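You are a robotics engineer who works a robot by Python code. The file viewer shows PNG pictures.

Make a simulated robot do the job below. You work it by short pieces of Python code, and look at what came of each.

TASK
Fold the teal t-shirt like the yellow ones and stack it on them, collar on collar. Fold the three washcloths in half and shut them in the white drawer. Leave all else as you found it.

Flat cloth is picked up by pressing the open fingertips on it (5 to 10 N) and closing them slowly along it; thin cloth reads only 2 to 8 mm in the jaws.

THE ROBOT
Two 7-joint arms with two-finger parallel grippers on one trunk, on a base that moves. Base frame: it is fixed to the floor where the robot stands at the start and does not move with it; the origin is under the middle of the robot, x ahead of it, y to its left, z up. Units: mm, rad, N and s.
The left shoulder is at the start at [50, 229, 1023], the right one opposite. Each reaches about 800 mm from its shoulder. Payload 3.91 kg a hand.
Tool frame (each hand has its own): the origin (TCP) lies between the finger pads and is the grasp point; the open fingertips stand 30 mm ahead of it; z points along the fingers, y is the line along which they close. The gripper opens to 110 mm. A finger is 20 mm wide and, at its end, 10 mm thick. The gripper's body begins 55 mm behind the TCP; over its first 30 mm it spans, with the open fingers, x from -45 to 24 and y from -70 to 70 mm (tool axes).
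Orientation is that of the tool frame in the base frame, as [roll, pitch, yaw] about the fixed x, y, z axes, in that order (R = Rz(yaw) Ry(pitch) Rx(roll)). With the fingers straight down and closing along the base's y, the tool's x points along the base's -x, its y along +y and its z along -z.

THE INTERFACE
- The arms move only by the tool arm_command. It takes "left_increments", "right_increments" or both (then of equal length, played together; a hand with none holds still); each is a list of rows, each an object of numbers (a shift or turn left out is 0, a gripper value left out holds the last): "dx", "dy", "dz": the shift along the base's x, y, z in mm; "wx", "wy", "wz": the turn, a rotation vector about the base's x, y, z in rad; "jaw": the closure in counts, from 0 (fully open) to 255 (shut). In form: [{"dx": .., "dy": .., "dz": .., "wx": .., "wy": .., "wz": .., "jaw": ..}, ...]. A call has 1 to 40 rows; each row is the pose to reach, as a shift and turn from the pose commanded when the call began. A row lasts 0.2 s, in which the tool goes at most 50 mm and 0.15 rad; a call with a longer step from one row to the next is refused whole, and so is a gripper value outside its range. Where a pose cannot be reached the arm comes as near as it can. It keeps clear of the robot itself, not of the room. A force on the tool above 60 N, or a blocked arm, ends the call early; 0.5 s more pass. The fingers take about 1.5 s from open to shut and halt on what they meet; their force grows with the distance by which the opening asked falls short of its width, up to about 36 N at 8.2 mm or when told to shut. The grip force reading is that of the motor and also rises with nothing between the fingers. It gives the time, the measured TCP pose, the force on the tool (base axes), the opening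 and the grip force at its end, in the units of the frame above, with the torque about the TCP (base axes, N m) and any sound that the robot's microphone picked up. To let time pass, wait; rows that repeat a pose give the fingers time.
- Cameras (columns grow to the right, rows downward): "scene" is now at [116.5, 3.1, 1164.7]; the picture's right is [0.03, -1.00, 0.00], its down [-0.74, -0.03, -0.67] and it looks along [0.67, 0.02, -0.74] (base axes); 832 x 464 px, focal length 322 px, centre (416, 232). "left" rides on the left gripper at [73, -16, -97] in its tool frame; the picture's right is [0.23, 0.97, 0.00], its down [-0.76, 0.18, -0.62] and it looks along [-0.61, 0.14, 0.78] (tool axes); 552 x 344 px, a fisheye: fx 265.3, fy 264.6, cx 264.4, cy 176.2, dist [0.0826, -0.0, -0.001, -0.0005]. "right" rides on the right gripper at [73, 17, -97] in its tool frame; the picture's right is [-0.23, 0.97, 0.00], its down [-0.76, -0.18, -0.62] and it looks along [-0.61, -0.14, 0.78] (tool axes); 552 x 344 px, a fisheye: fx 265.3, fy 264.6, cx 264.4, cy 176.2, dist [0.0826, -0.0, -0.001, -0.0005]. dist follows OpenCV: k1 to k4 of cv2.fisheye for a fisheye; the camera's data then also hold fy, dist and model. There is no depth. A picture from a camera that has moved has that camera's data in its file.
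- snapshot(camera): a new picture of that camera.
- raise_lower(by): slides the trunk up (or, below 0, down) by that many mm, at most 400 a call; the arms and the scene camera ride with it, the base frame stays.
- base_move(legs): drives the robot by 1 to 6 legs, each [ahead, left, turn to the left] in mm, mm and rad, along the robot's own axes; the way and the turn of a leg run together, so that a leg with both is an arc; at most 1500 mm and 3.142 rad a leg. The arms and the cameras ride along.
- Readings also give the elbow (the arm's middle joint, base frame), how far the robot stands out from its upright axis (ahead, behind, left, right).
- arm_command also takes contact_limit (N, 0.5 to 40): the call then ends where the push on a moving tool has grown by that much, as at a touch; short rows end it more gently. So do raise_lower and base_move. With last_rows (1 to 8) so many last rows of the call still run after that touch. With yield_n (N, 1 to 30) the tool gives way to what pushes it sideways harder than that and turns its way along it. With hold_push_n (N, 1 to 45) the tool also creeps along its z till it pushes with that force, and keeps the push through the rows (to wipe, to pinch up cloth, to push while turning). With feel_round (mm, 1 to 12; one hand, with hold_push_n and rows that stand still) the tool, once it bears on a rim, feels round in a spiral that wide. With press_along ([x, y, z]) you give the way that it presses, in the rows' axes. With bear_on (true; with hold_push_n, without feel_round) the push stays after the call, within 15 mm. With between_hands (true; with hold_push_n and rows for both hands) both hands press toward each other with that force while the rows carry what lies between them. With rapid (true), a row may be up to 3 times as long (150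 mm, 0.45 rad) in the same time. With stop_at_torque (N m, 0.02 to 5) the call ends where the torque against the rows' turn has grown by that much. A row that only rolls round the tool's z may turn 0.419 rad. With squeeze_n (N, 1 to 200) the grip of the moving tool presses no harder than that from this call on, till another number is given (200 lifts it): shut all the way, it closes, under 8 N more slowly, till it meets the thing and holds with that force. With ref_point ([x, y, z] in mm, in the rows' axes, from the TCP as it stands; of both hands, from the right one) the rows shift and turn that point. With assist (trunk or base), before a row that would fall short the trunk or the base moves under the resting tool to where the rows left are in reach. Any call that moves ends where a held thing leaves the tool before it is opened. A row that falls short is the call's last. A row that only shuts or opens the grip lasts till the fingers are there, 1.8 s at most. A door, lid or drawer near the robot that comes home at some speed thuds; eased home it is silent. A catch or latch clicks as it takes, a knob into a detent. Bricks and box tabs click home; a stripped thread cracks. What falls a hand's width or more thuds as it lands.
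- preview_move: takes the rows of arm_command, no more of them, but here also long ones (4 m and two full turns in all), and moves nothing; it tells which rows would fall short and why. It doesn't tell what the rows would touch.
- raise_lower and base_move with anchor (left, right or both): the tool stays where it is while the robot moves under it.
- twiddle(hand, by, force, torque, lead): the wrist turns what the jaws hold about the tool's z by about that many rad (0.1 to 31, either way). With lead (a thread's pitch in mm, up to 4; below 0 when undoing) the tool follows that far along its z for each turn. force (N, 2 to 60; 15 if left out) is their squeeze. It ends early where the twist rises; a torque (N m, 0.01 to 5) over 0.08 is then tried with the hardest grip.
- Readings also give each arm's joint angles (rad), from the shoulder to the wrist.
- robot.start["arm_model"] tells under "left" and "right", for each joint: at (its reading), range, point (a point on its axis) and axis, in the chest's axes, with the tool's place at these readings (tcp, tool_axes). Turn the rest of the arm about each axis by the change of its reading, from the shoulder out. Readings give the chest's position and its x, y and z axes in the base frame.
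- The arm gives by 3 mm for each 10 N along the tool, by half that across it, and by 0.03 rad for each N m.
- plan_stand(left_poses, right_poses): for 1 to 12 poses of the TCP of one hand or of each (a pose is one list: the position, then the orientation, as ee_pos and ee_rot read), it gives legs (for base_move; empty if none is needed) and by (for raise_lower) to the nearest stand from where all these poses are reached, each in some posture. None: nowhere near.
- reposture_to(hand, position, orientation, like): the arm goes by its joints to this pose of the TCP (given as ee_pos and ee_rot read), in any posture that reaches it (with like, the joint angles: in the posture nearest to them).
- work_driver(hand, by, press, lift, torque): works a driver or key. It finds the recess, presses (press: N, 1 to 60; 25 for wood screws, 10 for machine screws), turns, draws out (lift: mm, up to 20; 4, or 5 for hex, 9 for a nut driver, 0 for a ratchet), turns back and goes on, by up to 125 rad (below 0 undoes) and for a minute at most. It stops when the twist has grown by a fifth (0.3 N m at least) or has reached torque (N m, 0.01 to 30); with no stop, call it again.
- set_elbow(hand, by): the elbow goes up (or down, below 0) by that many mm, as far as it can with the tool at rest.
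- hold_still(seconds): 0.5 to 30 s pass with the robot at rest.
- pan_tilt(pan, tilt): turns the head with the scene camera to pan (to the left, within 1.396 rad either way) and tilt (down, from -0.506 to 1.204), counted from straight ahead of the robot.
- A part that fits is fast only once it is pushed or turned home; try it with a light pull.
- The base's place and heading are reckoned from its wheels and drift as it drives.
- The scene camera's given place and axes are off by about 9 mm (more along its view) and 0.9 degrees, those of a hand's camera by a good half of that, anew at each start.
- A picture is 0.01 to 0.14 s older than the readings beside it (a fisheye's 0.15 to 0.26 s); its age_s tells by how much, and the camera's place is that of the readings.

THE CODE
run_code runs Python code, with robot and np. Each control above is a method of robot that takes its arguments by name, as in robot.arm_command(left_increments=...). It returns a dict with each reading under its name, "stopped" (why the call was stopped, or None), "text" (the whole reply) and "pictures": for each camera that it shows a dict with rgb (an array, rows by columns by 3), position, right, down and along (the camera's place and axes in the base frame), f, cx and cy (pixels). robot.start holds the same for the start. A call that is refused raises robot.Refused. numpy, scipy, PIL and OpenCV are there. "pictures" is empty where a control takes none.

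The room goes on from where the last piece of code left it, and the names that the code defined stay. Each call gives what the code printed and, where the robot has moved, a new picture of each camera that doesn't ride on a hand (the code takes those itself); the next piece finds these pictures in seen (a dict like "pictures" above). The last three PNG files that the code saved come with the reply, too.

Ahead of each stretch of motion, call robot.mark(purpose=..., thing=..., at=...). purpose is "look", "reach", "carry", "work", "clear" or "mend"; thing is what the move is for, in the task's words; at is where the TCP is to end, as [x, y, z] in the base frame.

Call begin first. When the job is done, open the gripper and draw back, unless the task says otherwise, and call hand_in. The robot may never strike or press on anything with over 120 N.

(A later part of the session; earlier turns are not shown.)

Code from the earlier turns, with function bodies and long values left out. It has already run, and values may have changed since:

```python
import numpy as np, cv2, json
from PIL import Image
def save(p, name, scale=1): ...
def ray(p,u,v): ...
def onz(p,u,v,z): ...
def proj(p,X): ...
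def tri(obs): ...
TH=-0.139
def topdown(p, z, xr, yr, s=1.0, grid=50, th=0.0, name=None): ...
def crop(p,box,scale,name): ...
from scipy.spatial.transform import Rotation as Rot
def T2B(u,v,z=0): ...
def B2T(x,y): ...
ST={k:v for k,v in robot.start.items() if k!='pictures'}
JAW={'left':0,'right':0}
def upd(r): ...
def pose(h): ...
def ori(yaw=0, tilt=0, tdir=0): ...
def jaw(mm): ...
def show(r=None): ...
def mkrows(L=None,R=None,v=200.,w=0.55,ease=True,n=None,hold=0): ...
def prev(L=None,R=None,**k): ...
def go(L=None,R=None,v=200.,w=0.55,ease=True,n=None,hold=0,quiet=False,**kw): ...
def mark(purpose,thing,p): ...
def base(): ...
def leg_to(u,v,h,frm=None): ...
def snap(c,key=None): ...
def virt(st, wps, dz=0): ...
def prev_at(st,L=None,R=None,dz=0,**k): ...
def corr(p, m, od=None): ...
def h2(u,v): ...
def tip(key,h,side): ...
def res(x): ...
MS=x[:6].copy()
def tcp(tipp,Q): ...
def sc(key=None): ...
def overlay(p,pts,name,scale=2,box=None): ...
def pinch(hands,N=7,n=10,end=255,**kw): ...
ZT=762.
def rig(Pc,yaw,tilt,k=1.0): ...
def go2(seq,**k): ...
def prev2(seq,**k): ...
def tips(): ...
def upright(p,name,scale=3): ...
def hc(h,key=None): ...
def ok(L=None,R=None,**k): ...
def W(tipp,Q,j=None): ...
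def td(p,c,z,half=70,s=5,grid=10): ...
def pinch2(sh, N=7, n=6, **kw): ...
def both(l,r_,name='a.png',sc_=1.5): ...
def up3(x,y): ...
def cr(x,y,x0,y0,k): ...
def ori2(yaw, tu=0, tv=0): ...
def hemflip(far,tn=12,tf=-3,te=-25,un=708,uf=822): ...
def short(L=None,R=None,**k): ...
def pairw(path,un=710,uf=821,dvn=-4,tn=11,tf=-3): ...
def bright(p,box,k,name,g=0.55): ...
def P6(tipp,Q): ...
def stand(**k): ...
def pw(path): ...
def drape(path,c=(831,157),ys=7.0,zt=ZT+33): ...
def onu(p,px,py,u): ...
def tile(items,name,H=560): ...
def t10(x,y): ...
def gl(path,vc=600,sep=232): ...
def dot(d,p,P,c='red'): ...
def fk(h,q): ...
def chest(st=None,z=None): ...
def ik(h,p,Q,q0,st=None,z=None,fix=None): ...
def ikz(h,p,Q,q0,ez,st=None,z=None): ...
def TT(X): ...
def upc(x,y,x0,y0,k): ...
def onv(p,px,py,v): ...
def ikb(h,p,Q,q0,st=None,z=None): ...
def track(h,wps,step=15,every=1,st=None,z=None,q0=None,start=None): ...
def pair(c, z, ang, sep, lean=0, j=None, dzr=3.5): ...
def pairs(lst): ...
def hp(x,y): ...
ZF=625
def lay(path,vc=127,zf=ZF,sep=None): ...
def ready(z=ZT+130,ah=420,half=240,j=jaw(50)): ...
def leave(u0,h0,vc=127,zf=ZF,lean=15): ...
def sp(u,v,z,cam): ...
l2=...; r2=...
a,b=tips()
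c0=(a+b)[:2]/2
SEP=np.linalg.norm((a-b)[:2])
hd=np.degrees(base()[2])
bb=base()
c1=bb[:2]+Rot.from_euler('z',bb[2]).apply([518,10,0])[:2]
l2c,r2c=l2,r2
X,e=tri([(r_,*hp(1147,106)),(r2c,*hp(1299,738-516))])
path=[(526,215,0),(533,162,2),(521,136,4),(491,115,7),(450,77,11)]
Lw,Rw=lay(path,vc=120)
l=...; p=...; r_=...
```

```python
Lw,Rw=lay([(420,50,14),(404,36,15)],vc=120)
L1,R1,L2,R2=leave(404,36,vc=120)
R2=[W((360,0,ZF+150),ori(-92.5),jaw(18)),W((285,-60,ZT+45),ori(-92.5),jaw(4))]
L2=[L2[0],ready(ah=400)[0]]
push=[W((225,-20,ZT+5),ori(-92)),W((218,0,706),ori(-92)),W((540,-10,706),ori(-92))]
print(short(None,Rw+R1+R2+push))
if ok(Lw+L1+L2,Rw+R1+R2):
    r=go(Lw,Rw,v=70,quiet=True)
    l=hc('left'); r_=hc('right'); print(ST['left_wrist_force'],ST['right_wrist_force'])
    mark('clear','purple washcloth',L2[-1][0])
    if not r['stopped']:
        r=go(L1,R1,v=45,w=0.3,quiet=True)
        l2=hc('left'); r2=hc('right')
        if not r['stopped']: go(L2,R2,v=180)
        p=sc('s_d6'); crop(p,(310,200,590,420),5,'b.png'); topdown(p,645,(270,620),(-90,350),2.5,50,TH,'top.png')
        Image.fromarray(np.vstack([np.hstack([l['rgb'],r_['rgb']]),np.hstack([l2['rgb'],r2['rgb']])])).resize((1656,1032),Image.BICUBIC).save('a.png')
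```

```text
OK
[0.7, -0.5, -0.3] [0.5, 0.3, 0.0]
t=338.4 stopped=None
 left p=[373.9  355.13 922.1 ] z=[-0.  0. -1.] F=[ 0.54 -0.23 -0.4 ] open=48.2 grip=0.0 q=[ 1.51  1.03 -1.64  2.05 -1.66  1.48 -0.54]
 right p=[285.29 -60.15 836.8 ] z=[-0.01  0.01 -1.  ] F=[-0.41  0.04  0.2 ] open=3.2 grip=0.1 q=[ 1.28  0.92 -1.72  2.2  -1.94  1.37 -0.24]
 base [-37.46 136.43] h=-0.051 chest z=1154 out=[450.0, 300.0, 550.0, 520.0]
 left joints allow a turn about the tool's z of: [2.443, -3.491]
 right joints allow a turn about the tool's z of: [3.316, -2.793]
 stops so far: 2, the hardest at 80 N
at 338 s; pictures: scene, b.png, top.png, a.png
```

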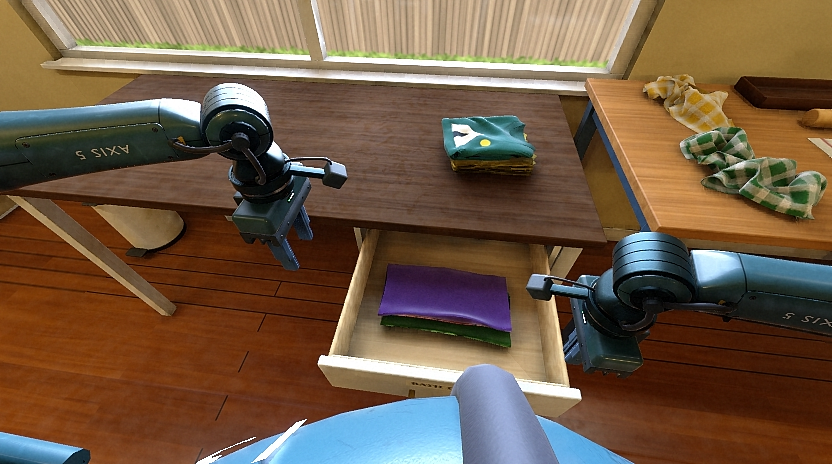

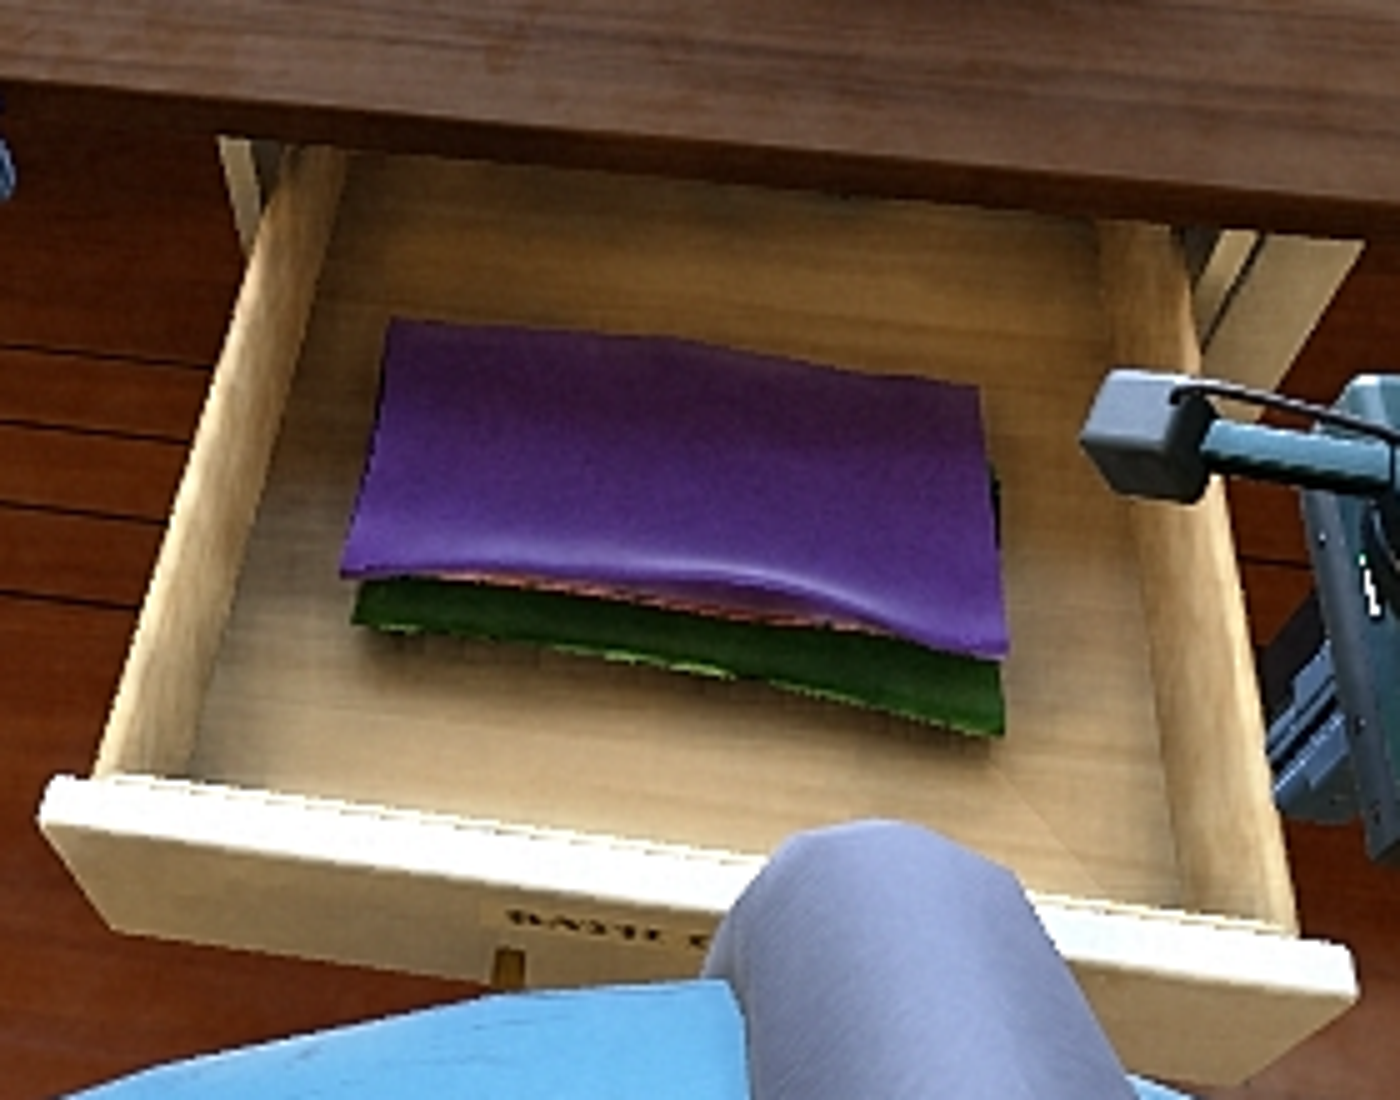

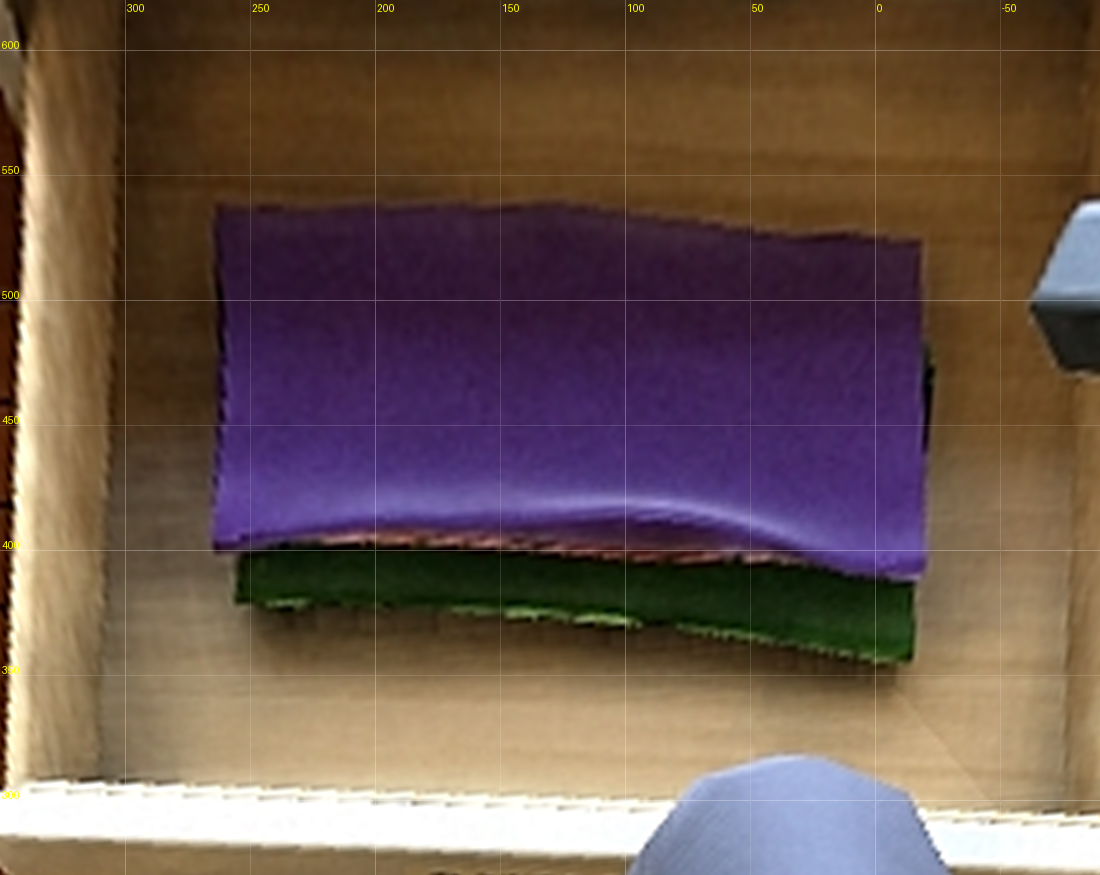

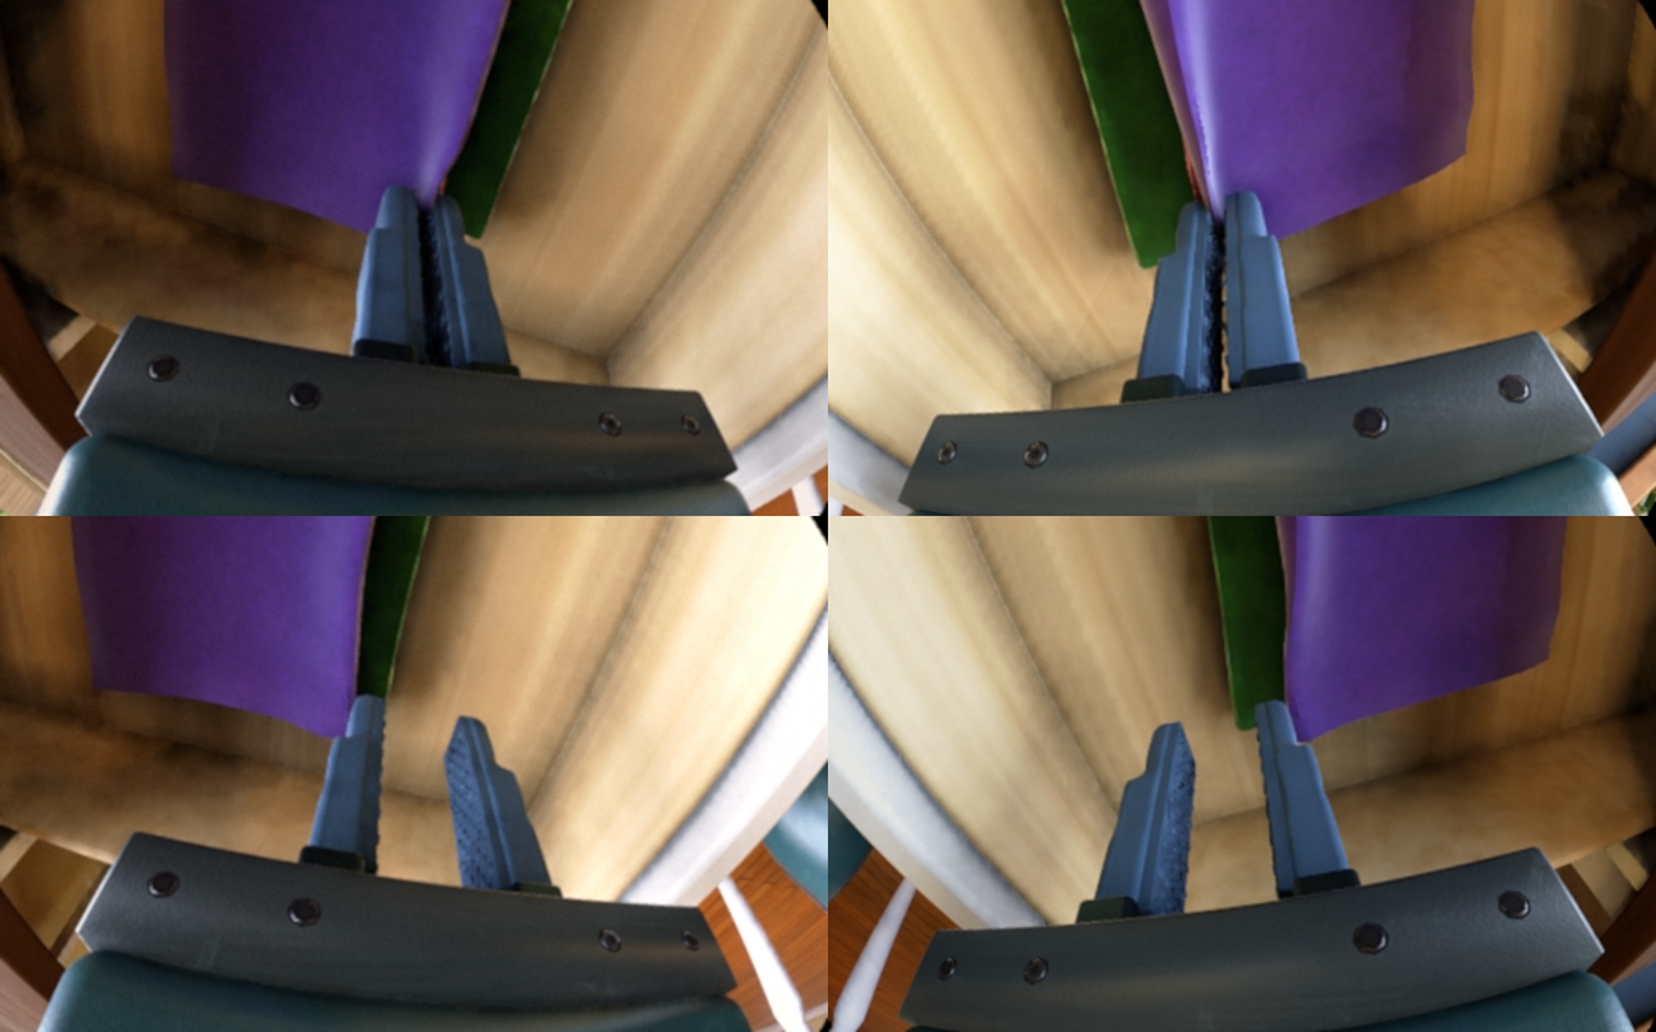

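```python
rE=hc('right'); topdown(rE,735,(150,420),(-160,40),3.5,10,TH,'top.png')
topdown(p,735,(150,750),(-200,450),1.4,50,TH,'b.png')
QP=ori(-92)
wp=[W((226,-25,ZT+5),QP),W((217,0,706),QP),W((535,-10,706),QP)]
print(short(None,wp)); _=track('right',wp,25,2)
```

```text
OK
[246. -37. 810.] [ 1.19  0.85 -1.78  2.27 -2.09  1.37 -0.08] step 0.08 err 0.0
[222. -12. 766.] [ 1.08  0.75 -1.85  2.23 -2.25  1.34  0.02] step 0.08 err 0.0
[244.  -1. 736.] [ 1.05  0.68 -1.85  2.08 -2.25  1.29 -0.02] step 0.07 err 0.0
[296.  -2. 736.] [ 1.09  0.64 -1.8   1.92 -2.13  1.25 -0.17] step 0.08 err 0.0
[350.  -4. 736.] [ 1.13  0.58 -1.76  1.74 -2.03  1.23 -0.31] step 0.09 err 0.0
[402.  -6. 736.] [ 1.15  0.51 -1.72  1.53 -1.94  1.21 -0.47] step 0.11 err 0.0
[456.  -8. 736.] [ 1.17  0.41 -1.69  1.28 -1.86  1.21 -0.64] step 0.13 err 0.0
[508.  -9. 736.] [ 1.18  0.27 -1.64  0.95 -1.79  1.21 -0.85] step 0.18 err 0.0
at 338 s; pictures: scene, top.png, b.png
```

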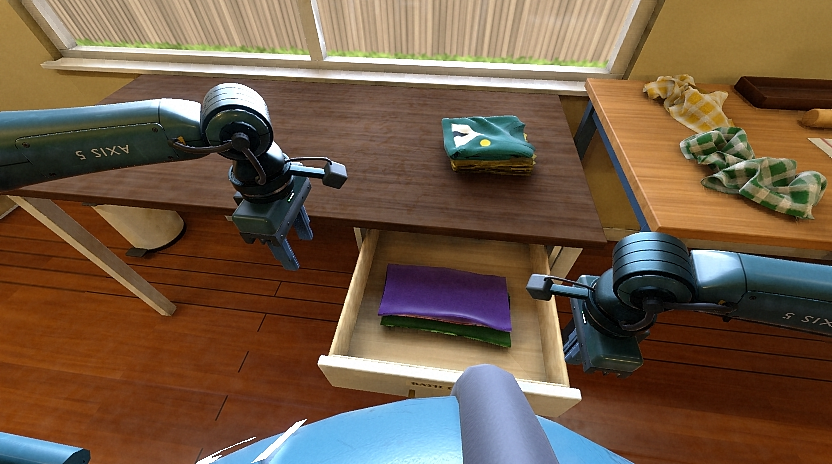

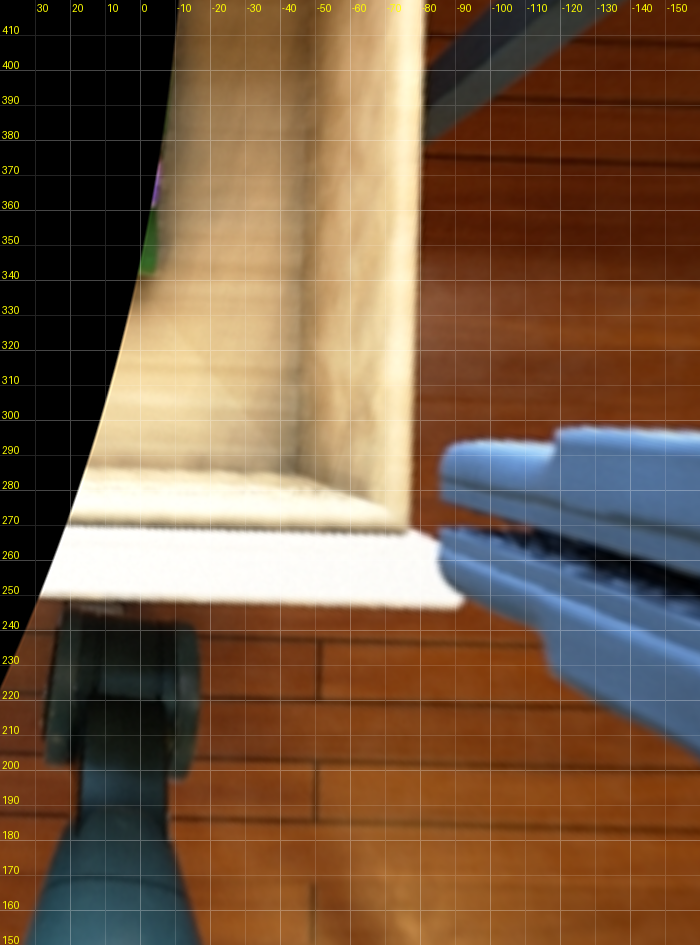

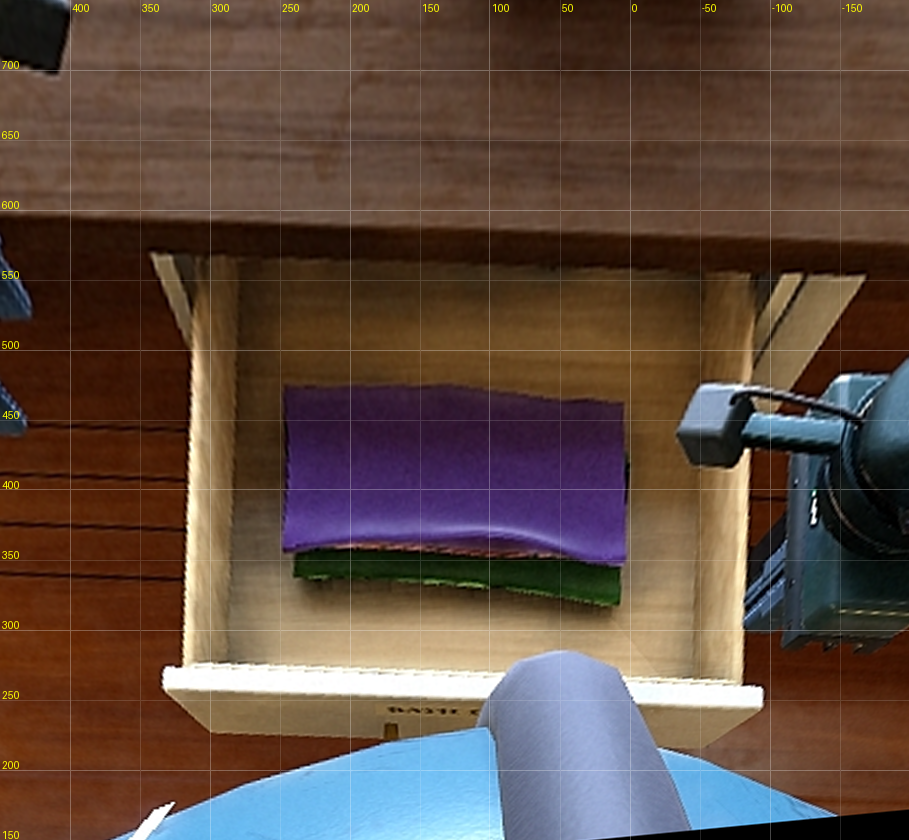

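```python
w1=[W((226,-22,ZT+5),QP),W((218,0,716),QP),W((232,0,706),QP)]
mark('reach','white drawer',w1[-1][0])
r=go(None,w1,v=120,quiet=True); print(r['stopped'],tips()[1],ST['right_wrist_force'])
if not r['stopped']:
    mark('work','white drawer',(522,-9,736))
    r=go(None,[W((492,-8,706),QP)],v=100); print(tips()[1])
    rE=hc('right'); upright(rE,'r.png',2)
    p=sc('s_c1'); crop(p,(310,170,650,350),4,'b.png')
```

```text
None [232.65   0.11 706.2 ] [-0.1, 0.1, 0.0]
t=344.0 stopped=None
 left p=[372.84 354.78 922.  ] z=[-0.  0. -1.] F=[ 0.32 -0.16 -0.5 ] open=48.2 grip=0.0 q=[ 1.51  1.02 -1.64  2.05 -1.65  1.48 -0.53]
 right p=[486.51  -6.66 737.7 ] z=[-0.01  0.   -1.  ] F=[-14.08   1.06   7.1 ] open=1.2 grip=0.2 q=[ 1.19  0.33 -1.68  1.08 -1.78  1.21 -0.77]
 base [-37.46 136.43] h=-0.051 chest z=1152 out=[580.0, 300.0, 550.0, 380.0]
 right joints allow a turn about the tool's z of: [3.84, -2.094]
 stops so far: 2, the hardest at 80 N
[486.2   -6.52 707.7 ]
at 344 s; pictures: scene, r.png, b.png
```

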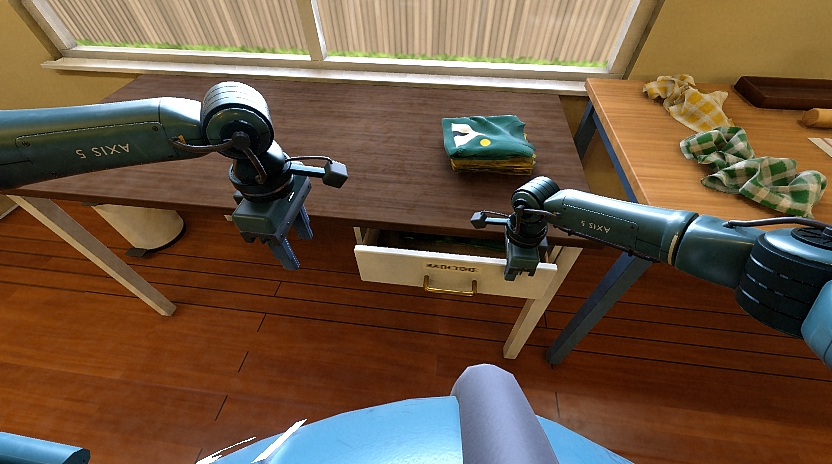

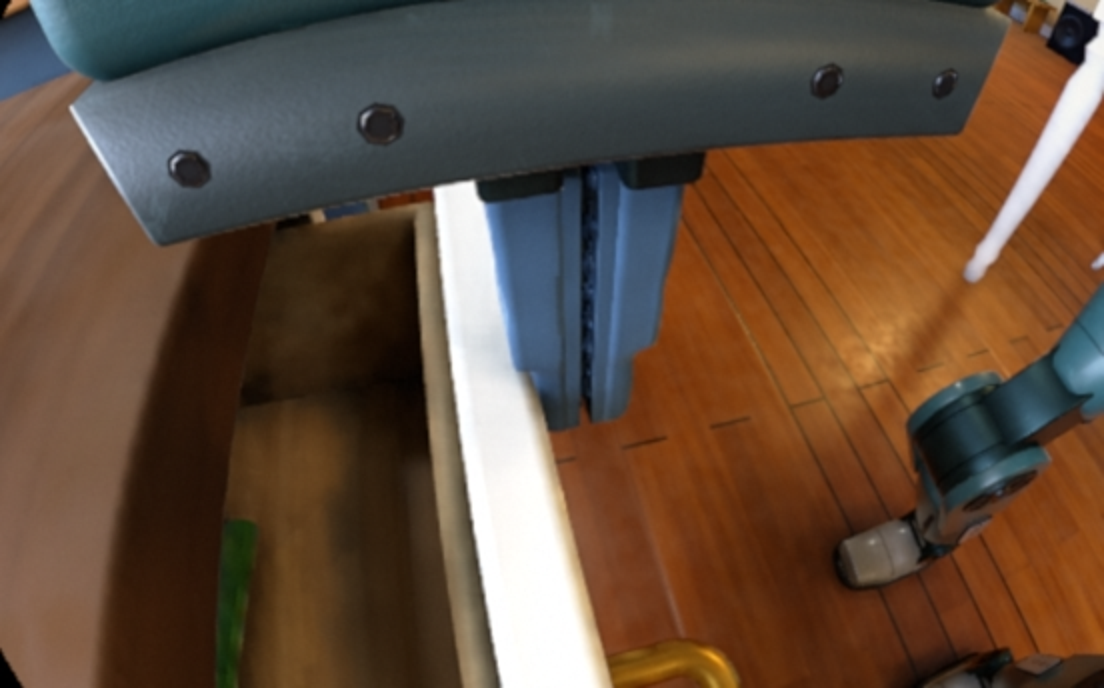

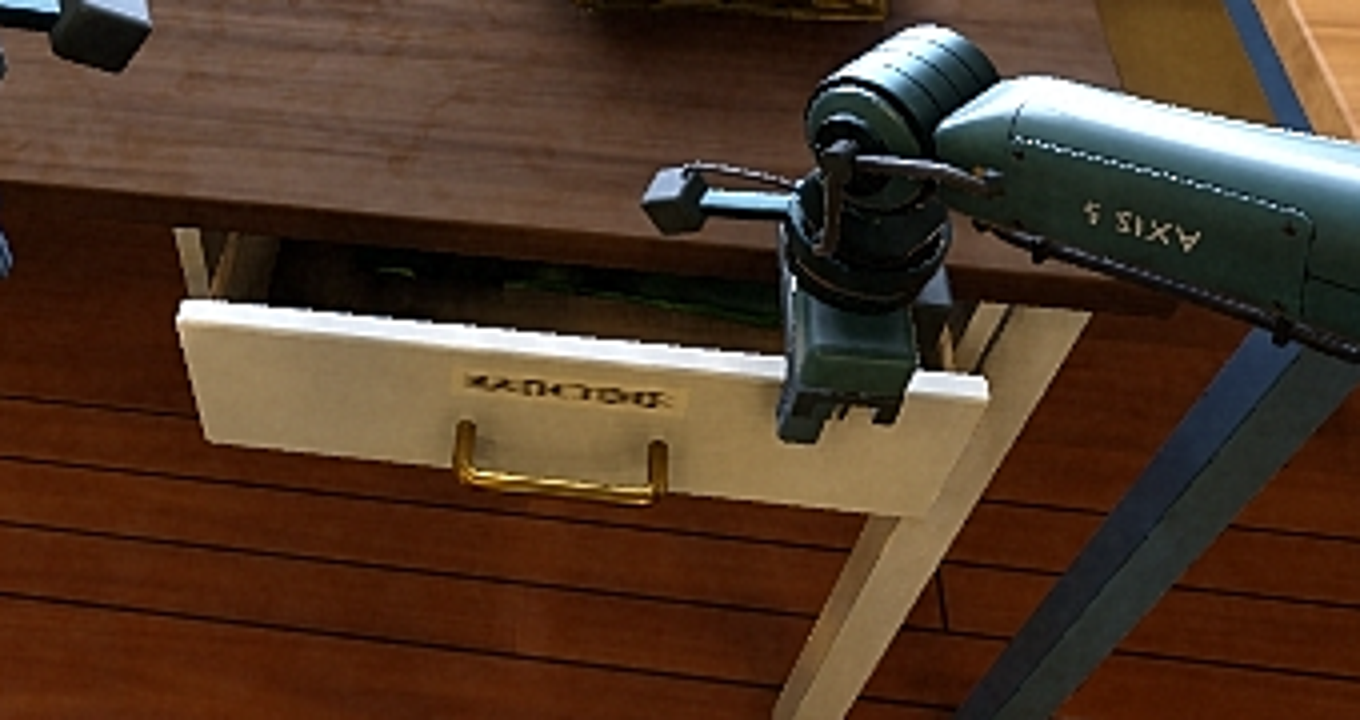

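```python
pR,QR_=pose('right')
wq=[(pR+[56,-1.8,2.5],QR_)]
print(short(None,wq,v=25,ease=False))
r=go(None,wq,v=25,ease=False,contact_limit=14); print(tips()[1])
rE=hc('right'); upright(rE,'r.png',2)
p=sc('s_c2'); crop(p,(310,170,650,350),4,'b.png')
```

```text
OK
t=346.9 stopped=stopped in row 12 (right hand): the force on the tool changed by as much as was asked; the commanded pose now lies on the row's line, as far along as the tool got
 left p=[373.24 354.84 921.8 ] z=[-0.  0. -1.] F=[ 0.31 -0.06 -0.5 ] open=48.2 grip=0.1 q=[ 1.51  1.02 -1.64  2.05 -1.65  1.48 -0.53]
 right p=[528.39  -7.87 737.8 ] z=[-0.02  0.   -1.  ] F=[-9.35  0.41  4.2 ] open=1.8 grip=0.1 q=[ 1.19  0.18 -1.64  0.76 -1.73  1.22 -0.96]
 base [-37.36 136.44] h=-0.051 chest z=1152 out=[630.0, 300.0, 550.0, 330.0]
 right joints allow a turn about the tool's z of: [4.014, -1.92]
 heard: thud
 stops so far: 2, the hardest at 80 N
 stopped in row 12 (right hand): the force on the tool changed by as much as was asked; the commanded pose now lies on the row's line, as far along as the tool got
[527.92  -7.79 707.8 ]
at 347 s; pictures: scene, r.png, b.png
```

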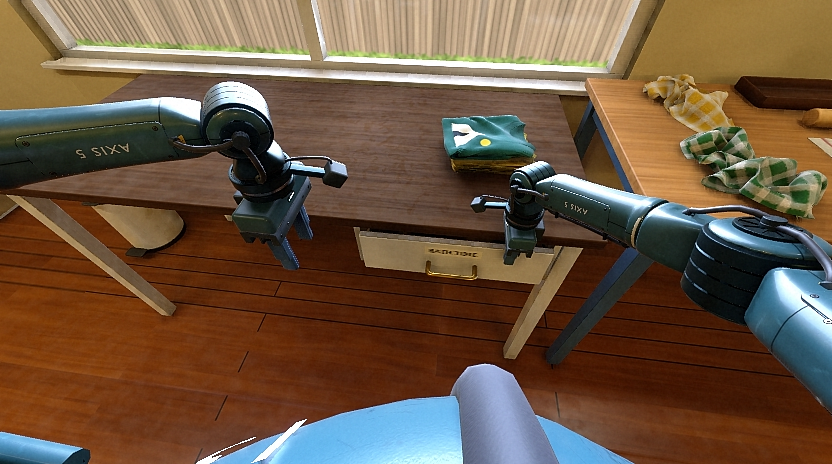

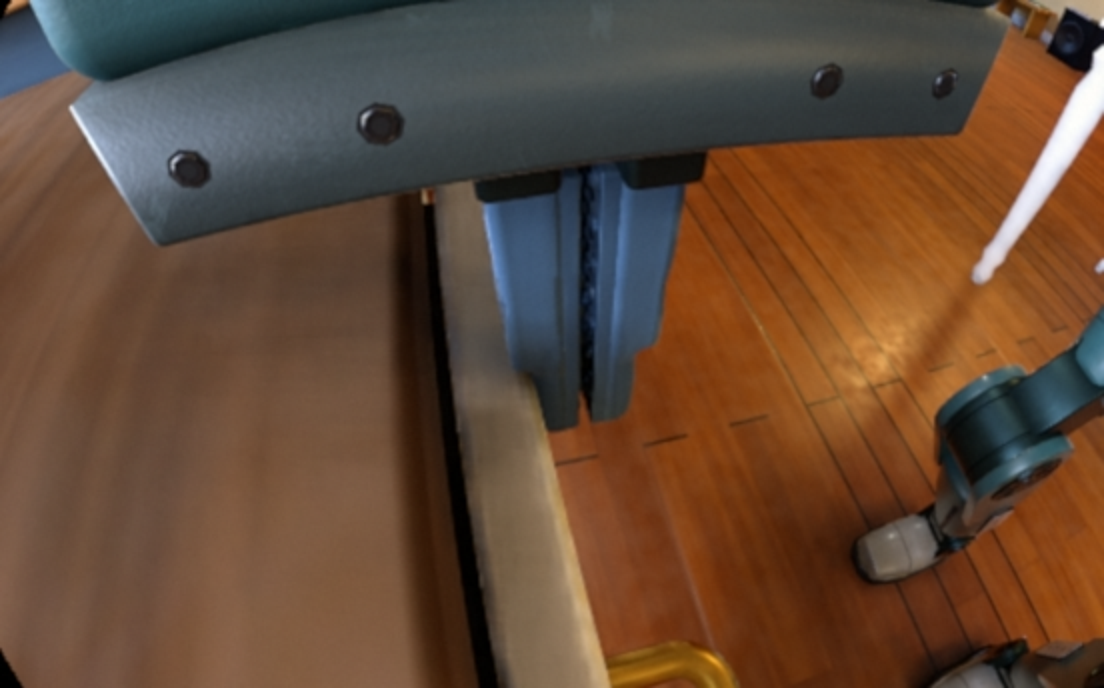

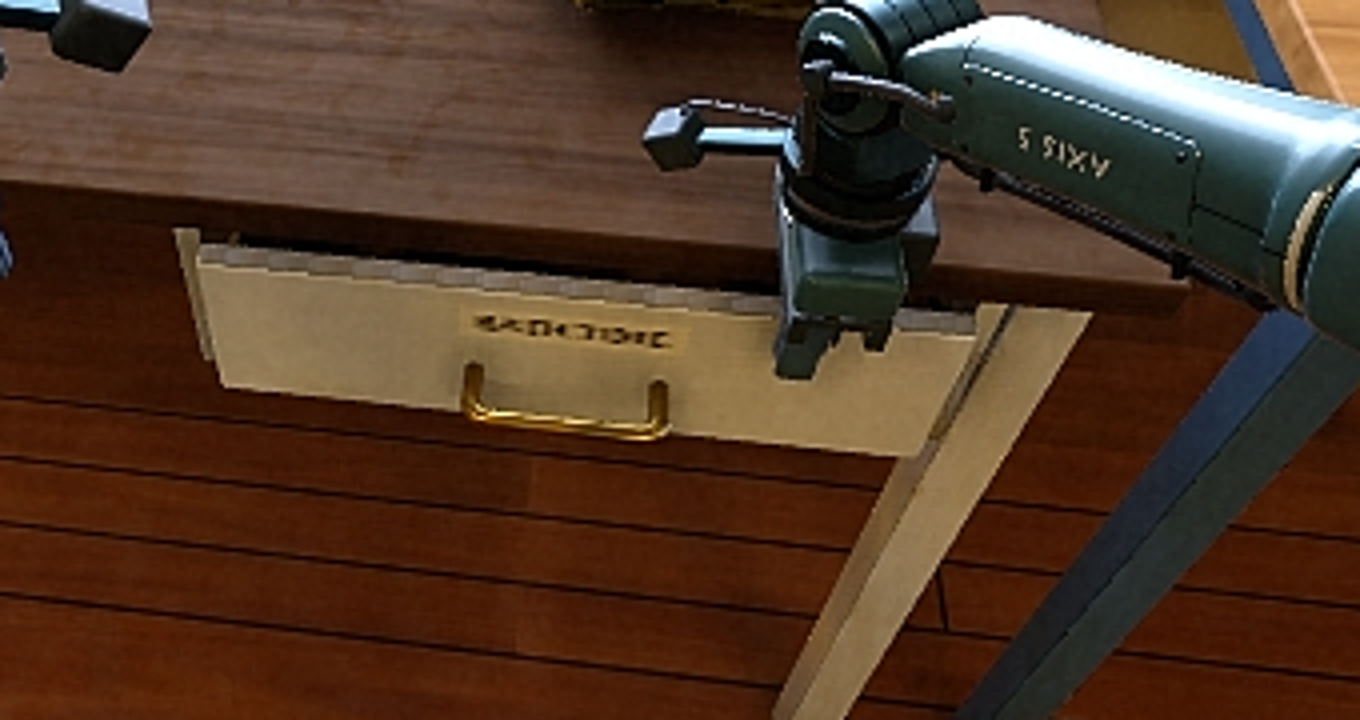

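```python
t=tips()[1]; a,b=ready(ah=400,j=0)
mark('clear','white drawer',b[0])
Rw=[W(t+[-25,0,6],QP),W(t+[-95,-35,85],QP,jaw(45)),b]
pl,Ql=pose('left'); Lw=[(pl,Ql,JAW['left']),(pl,Ql,jaw(80)),(pl,Ql,0)]
if ok(Lw,Rw,v=150): go(Lw,Rw,v=150)
p=sc('s_end')
p0=corr(robot.start['pictures']['scene'],MS)
A=topdown(p0,724,(440,660),(-200,400),2.2,20,TH); B=topdown(p,724,(440,660),(-200,400),2.2,20,TH)
Image.fromarray(np.vstack([A,B])).save('top.png')
A=topdown(p0,ZT+50,(680,1020),(-160,260),2,50,TH); B=topdown(p,ZT+65,(680,1020),(-160,260),2,50,TH)
Image.fromarray(np.hstack([A,B])).save('a.png')
Image.fromarray(p['rgb']).resize((1664,928),Image.BICUBIC).save('b.png')
```

```text
t=349.8 stopped=None
 left p=[373.86 354.72 922.  ] z=[-0.  0. -1.] F=[ 0.42 -0.14 -0.5 ] open=110.0 grip=0.1 q=[ 1.51  1.03 -1.64  2.05 -1.65  1.48 -0.54]
 right p=[ 352.15 -125.22  921.4 ] z=[ 0.02 -0.   -1.  ] F=[-0.11  0.09  0.  ] open=110.0 grip=0.0 q=[ 1.46  1.04 -1.58  2.06 -1.68  1.5  -0.56]
 base [-37.46 136.43] h=-0.051 chest z=1152 out=[470.0, 300.0, 550.0, 550.0]
 left joints allow a turn about the tool's z of: [2.443, -3.491]
 right joints allow a turn about the tool's z of: [3.491, -2.443]
 stops so far: 2, the hardest at 80 N
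at 350 s; pictures: scene, top.png, a.png, b.png
```

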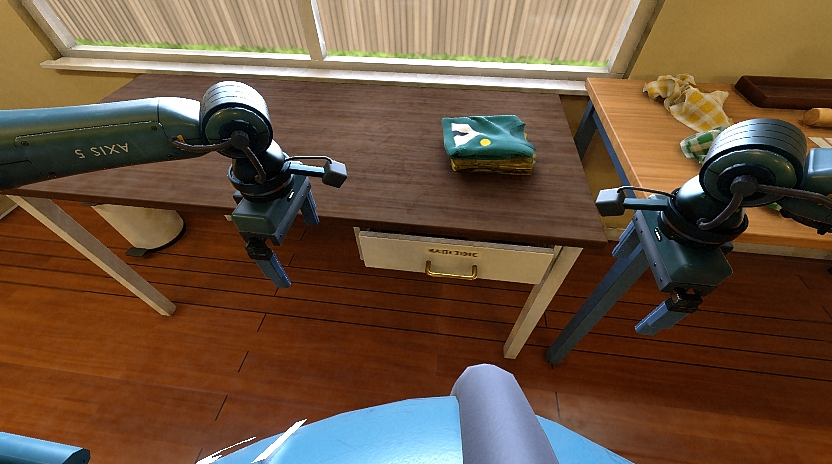

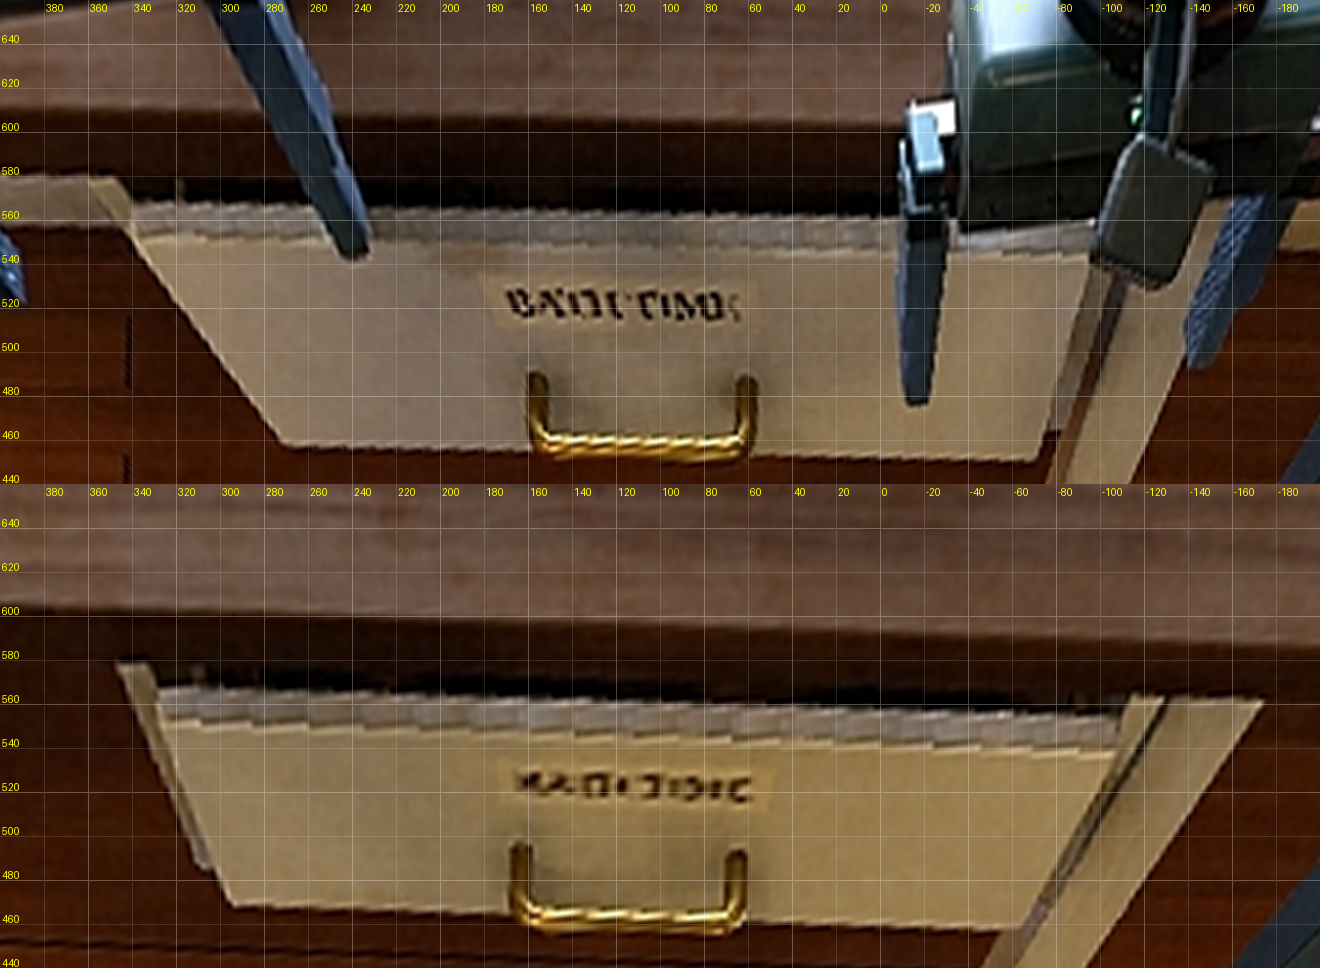

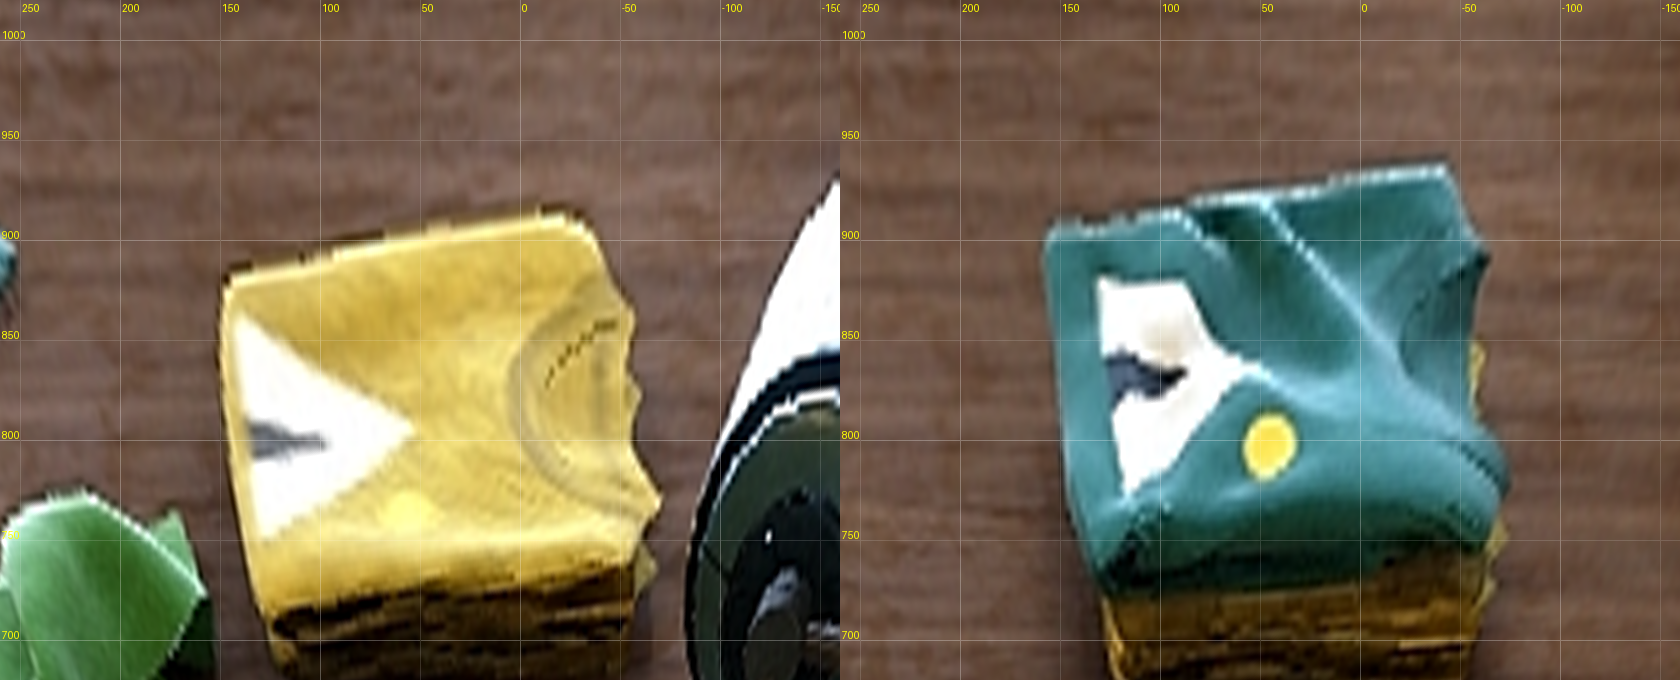

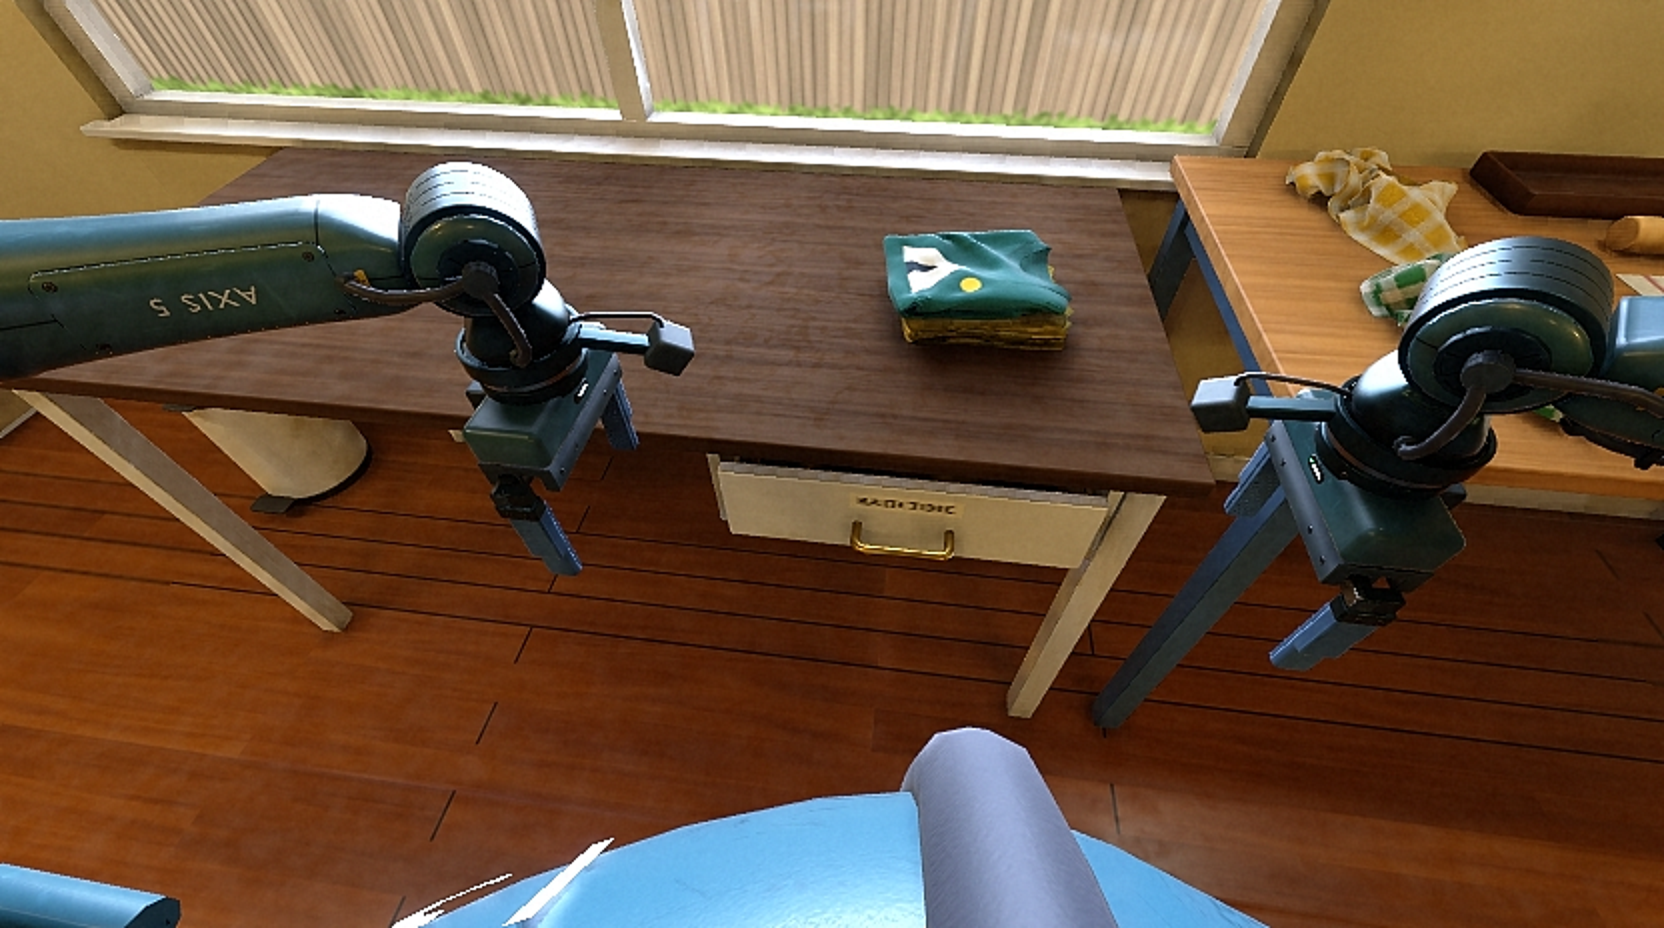

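Request:
hand_in()

```text
Handed in.
```

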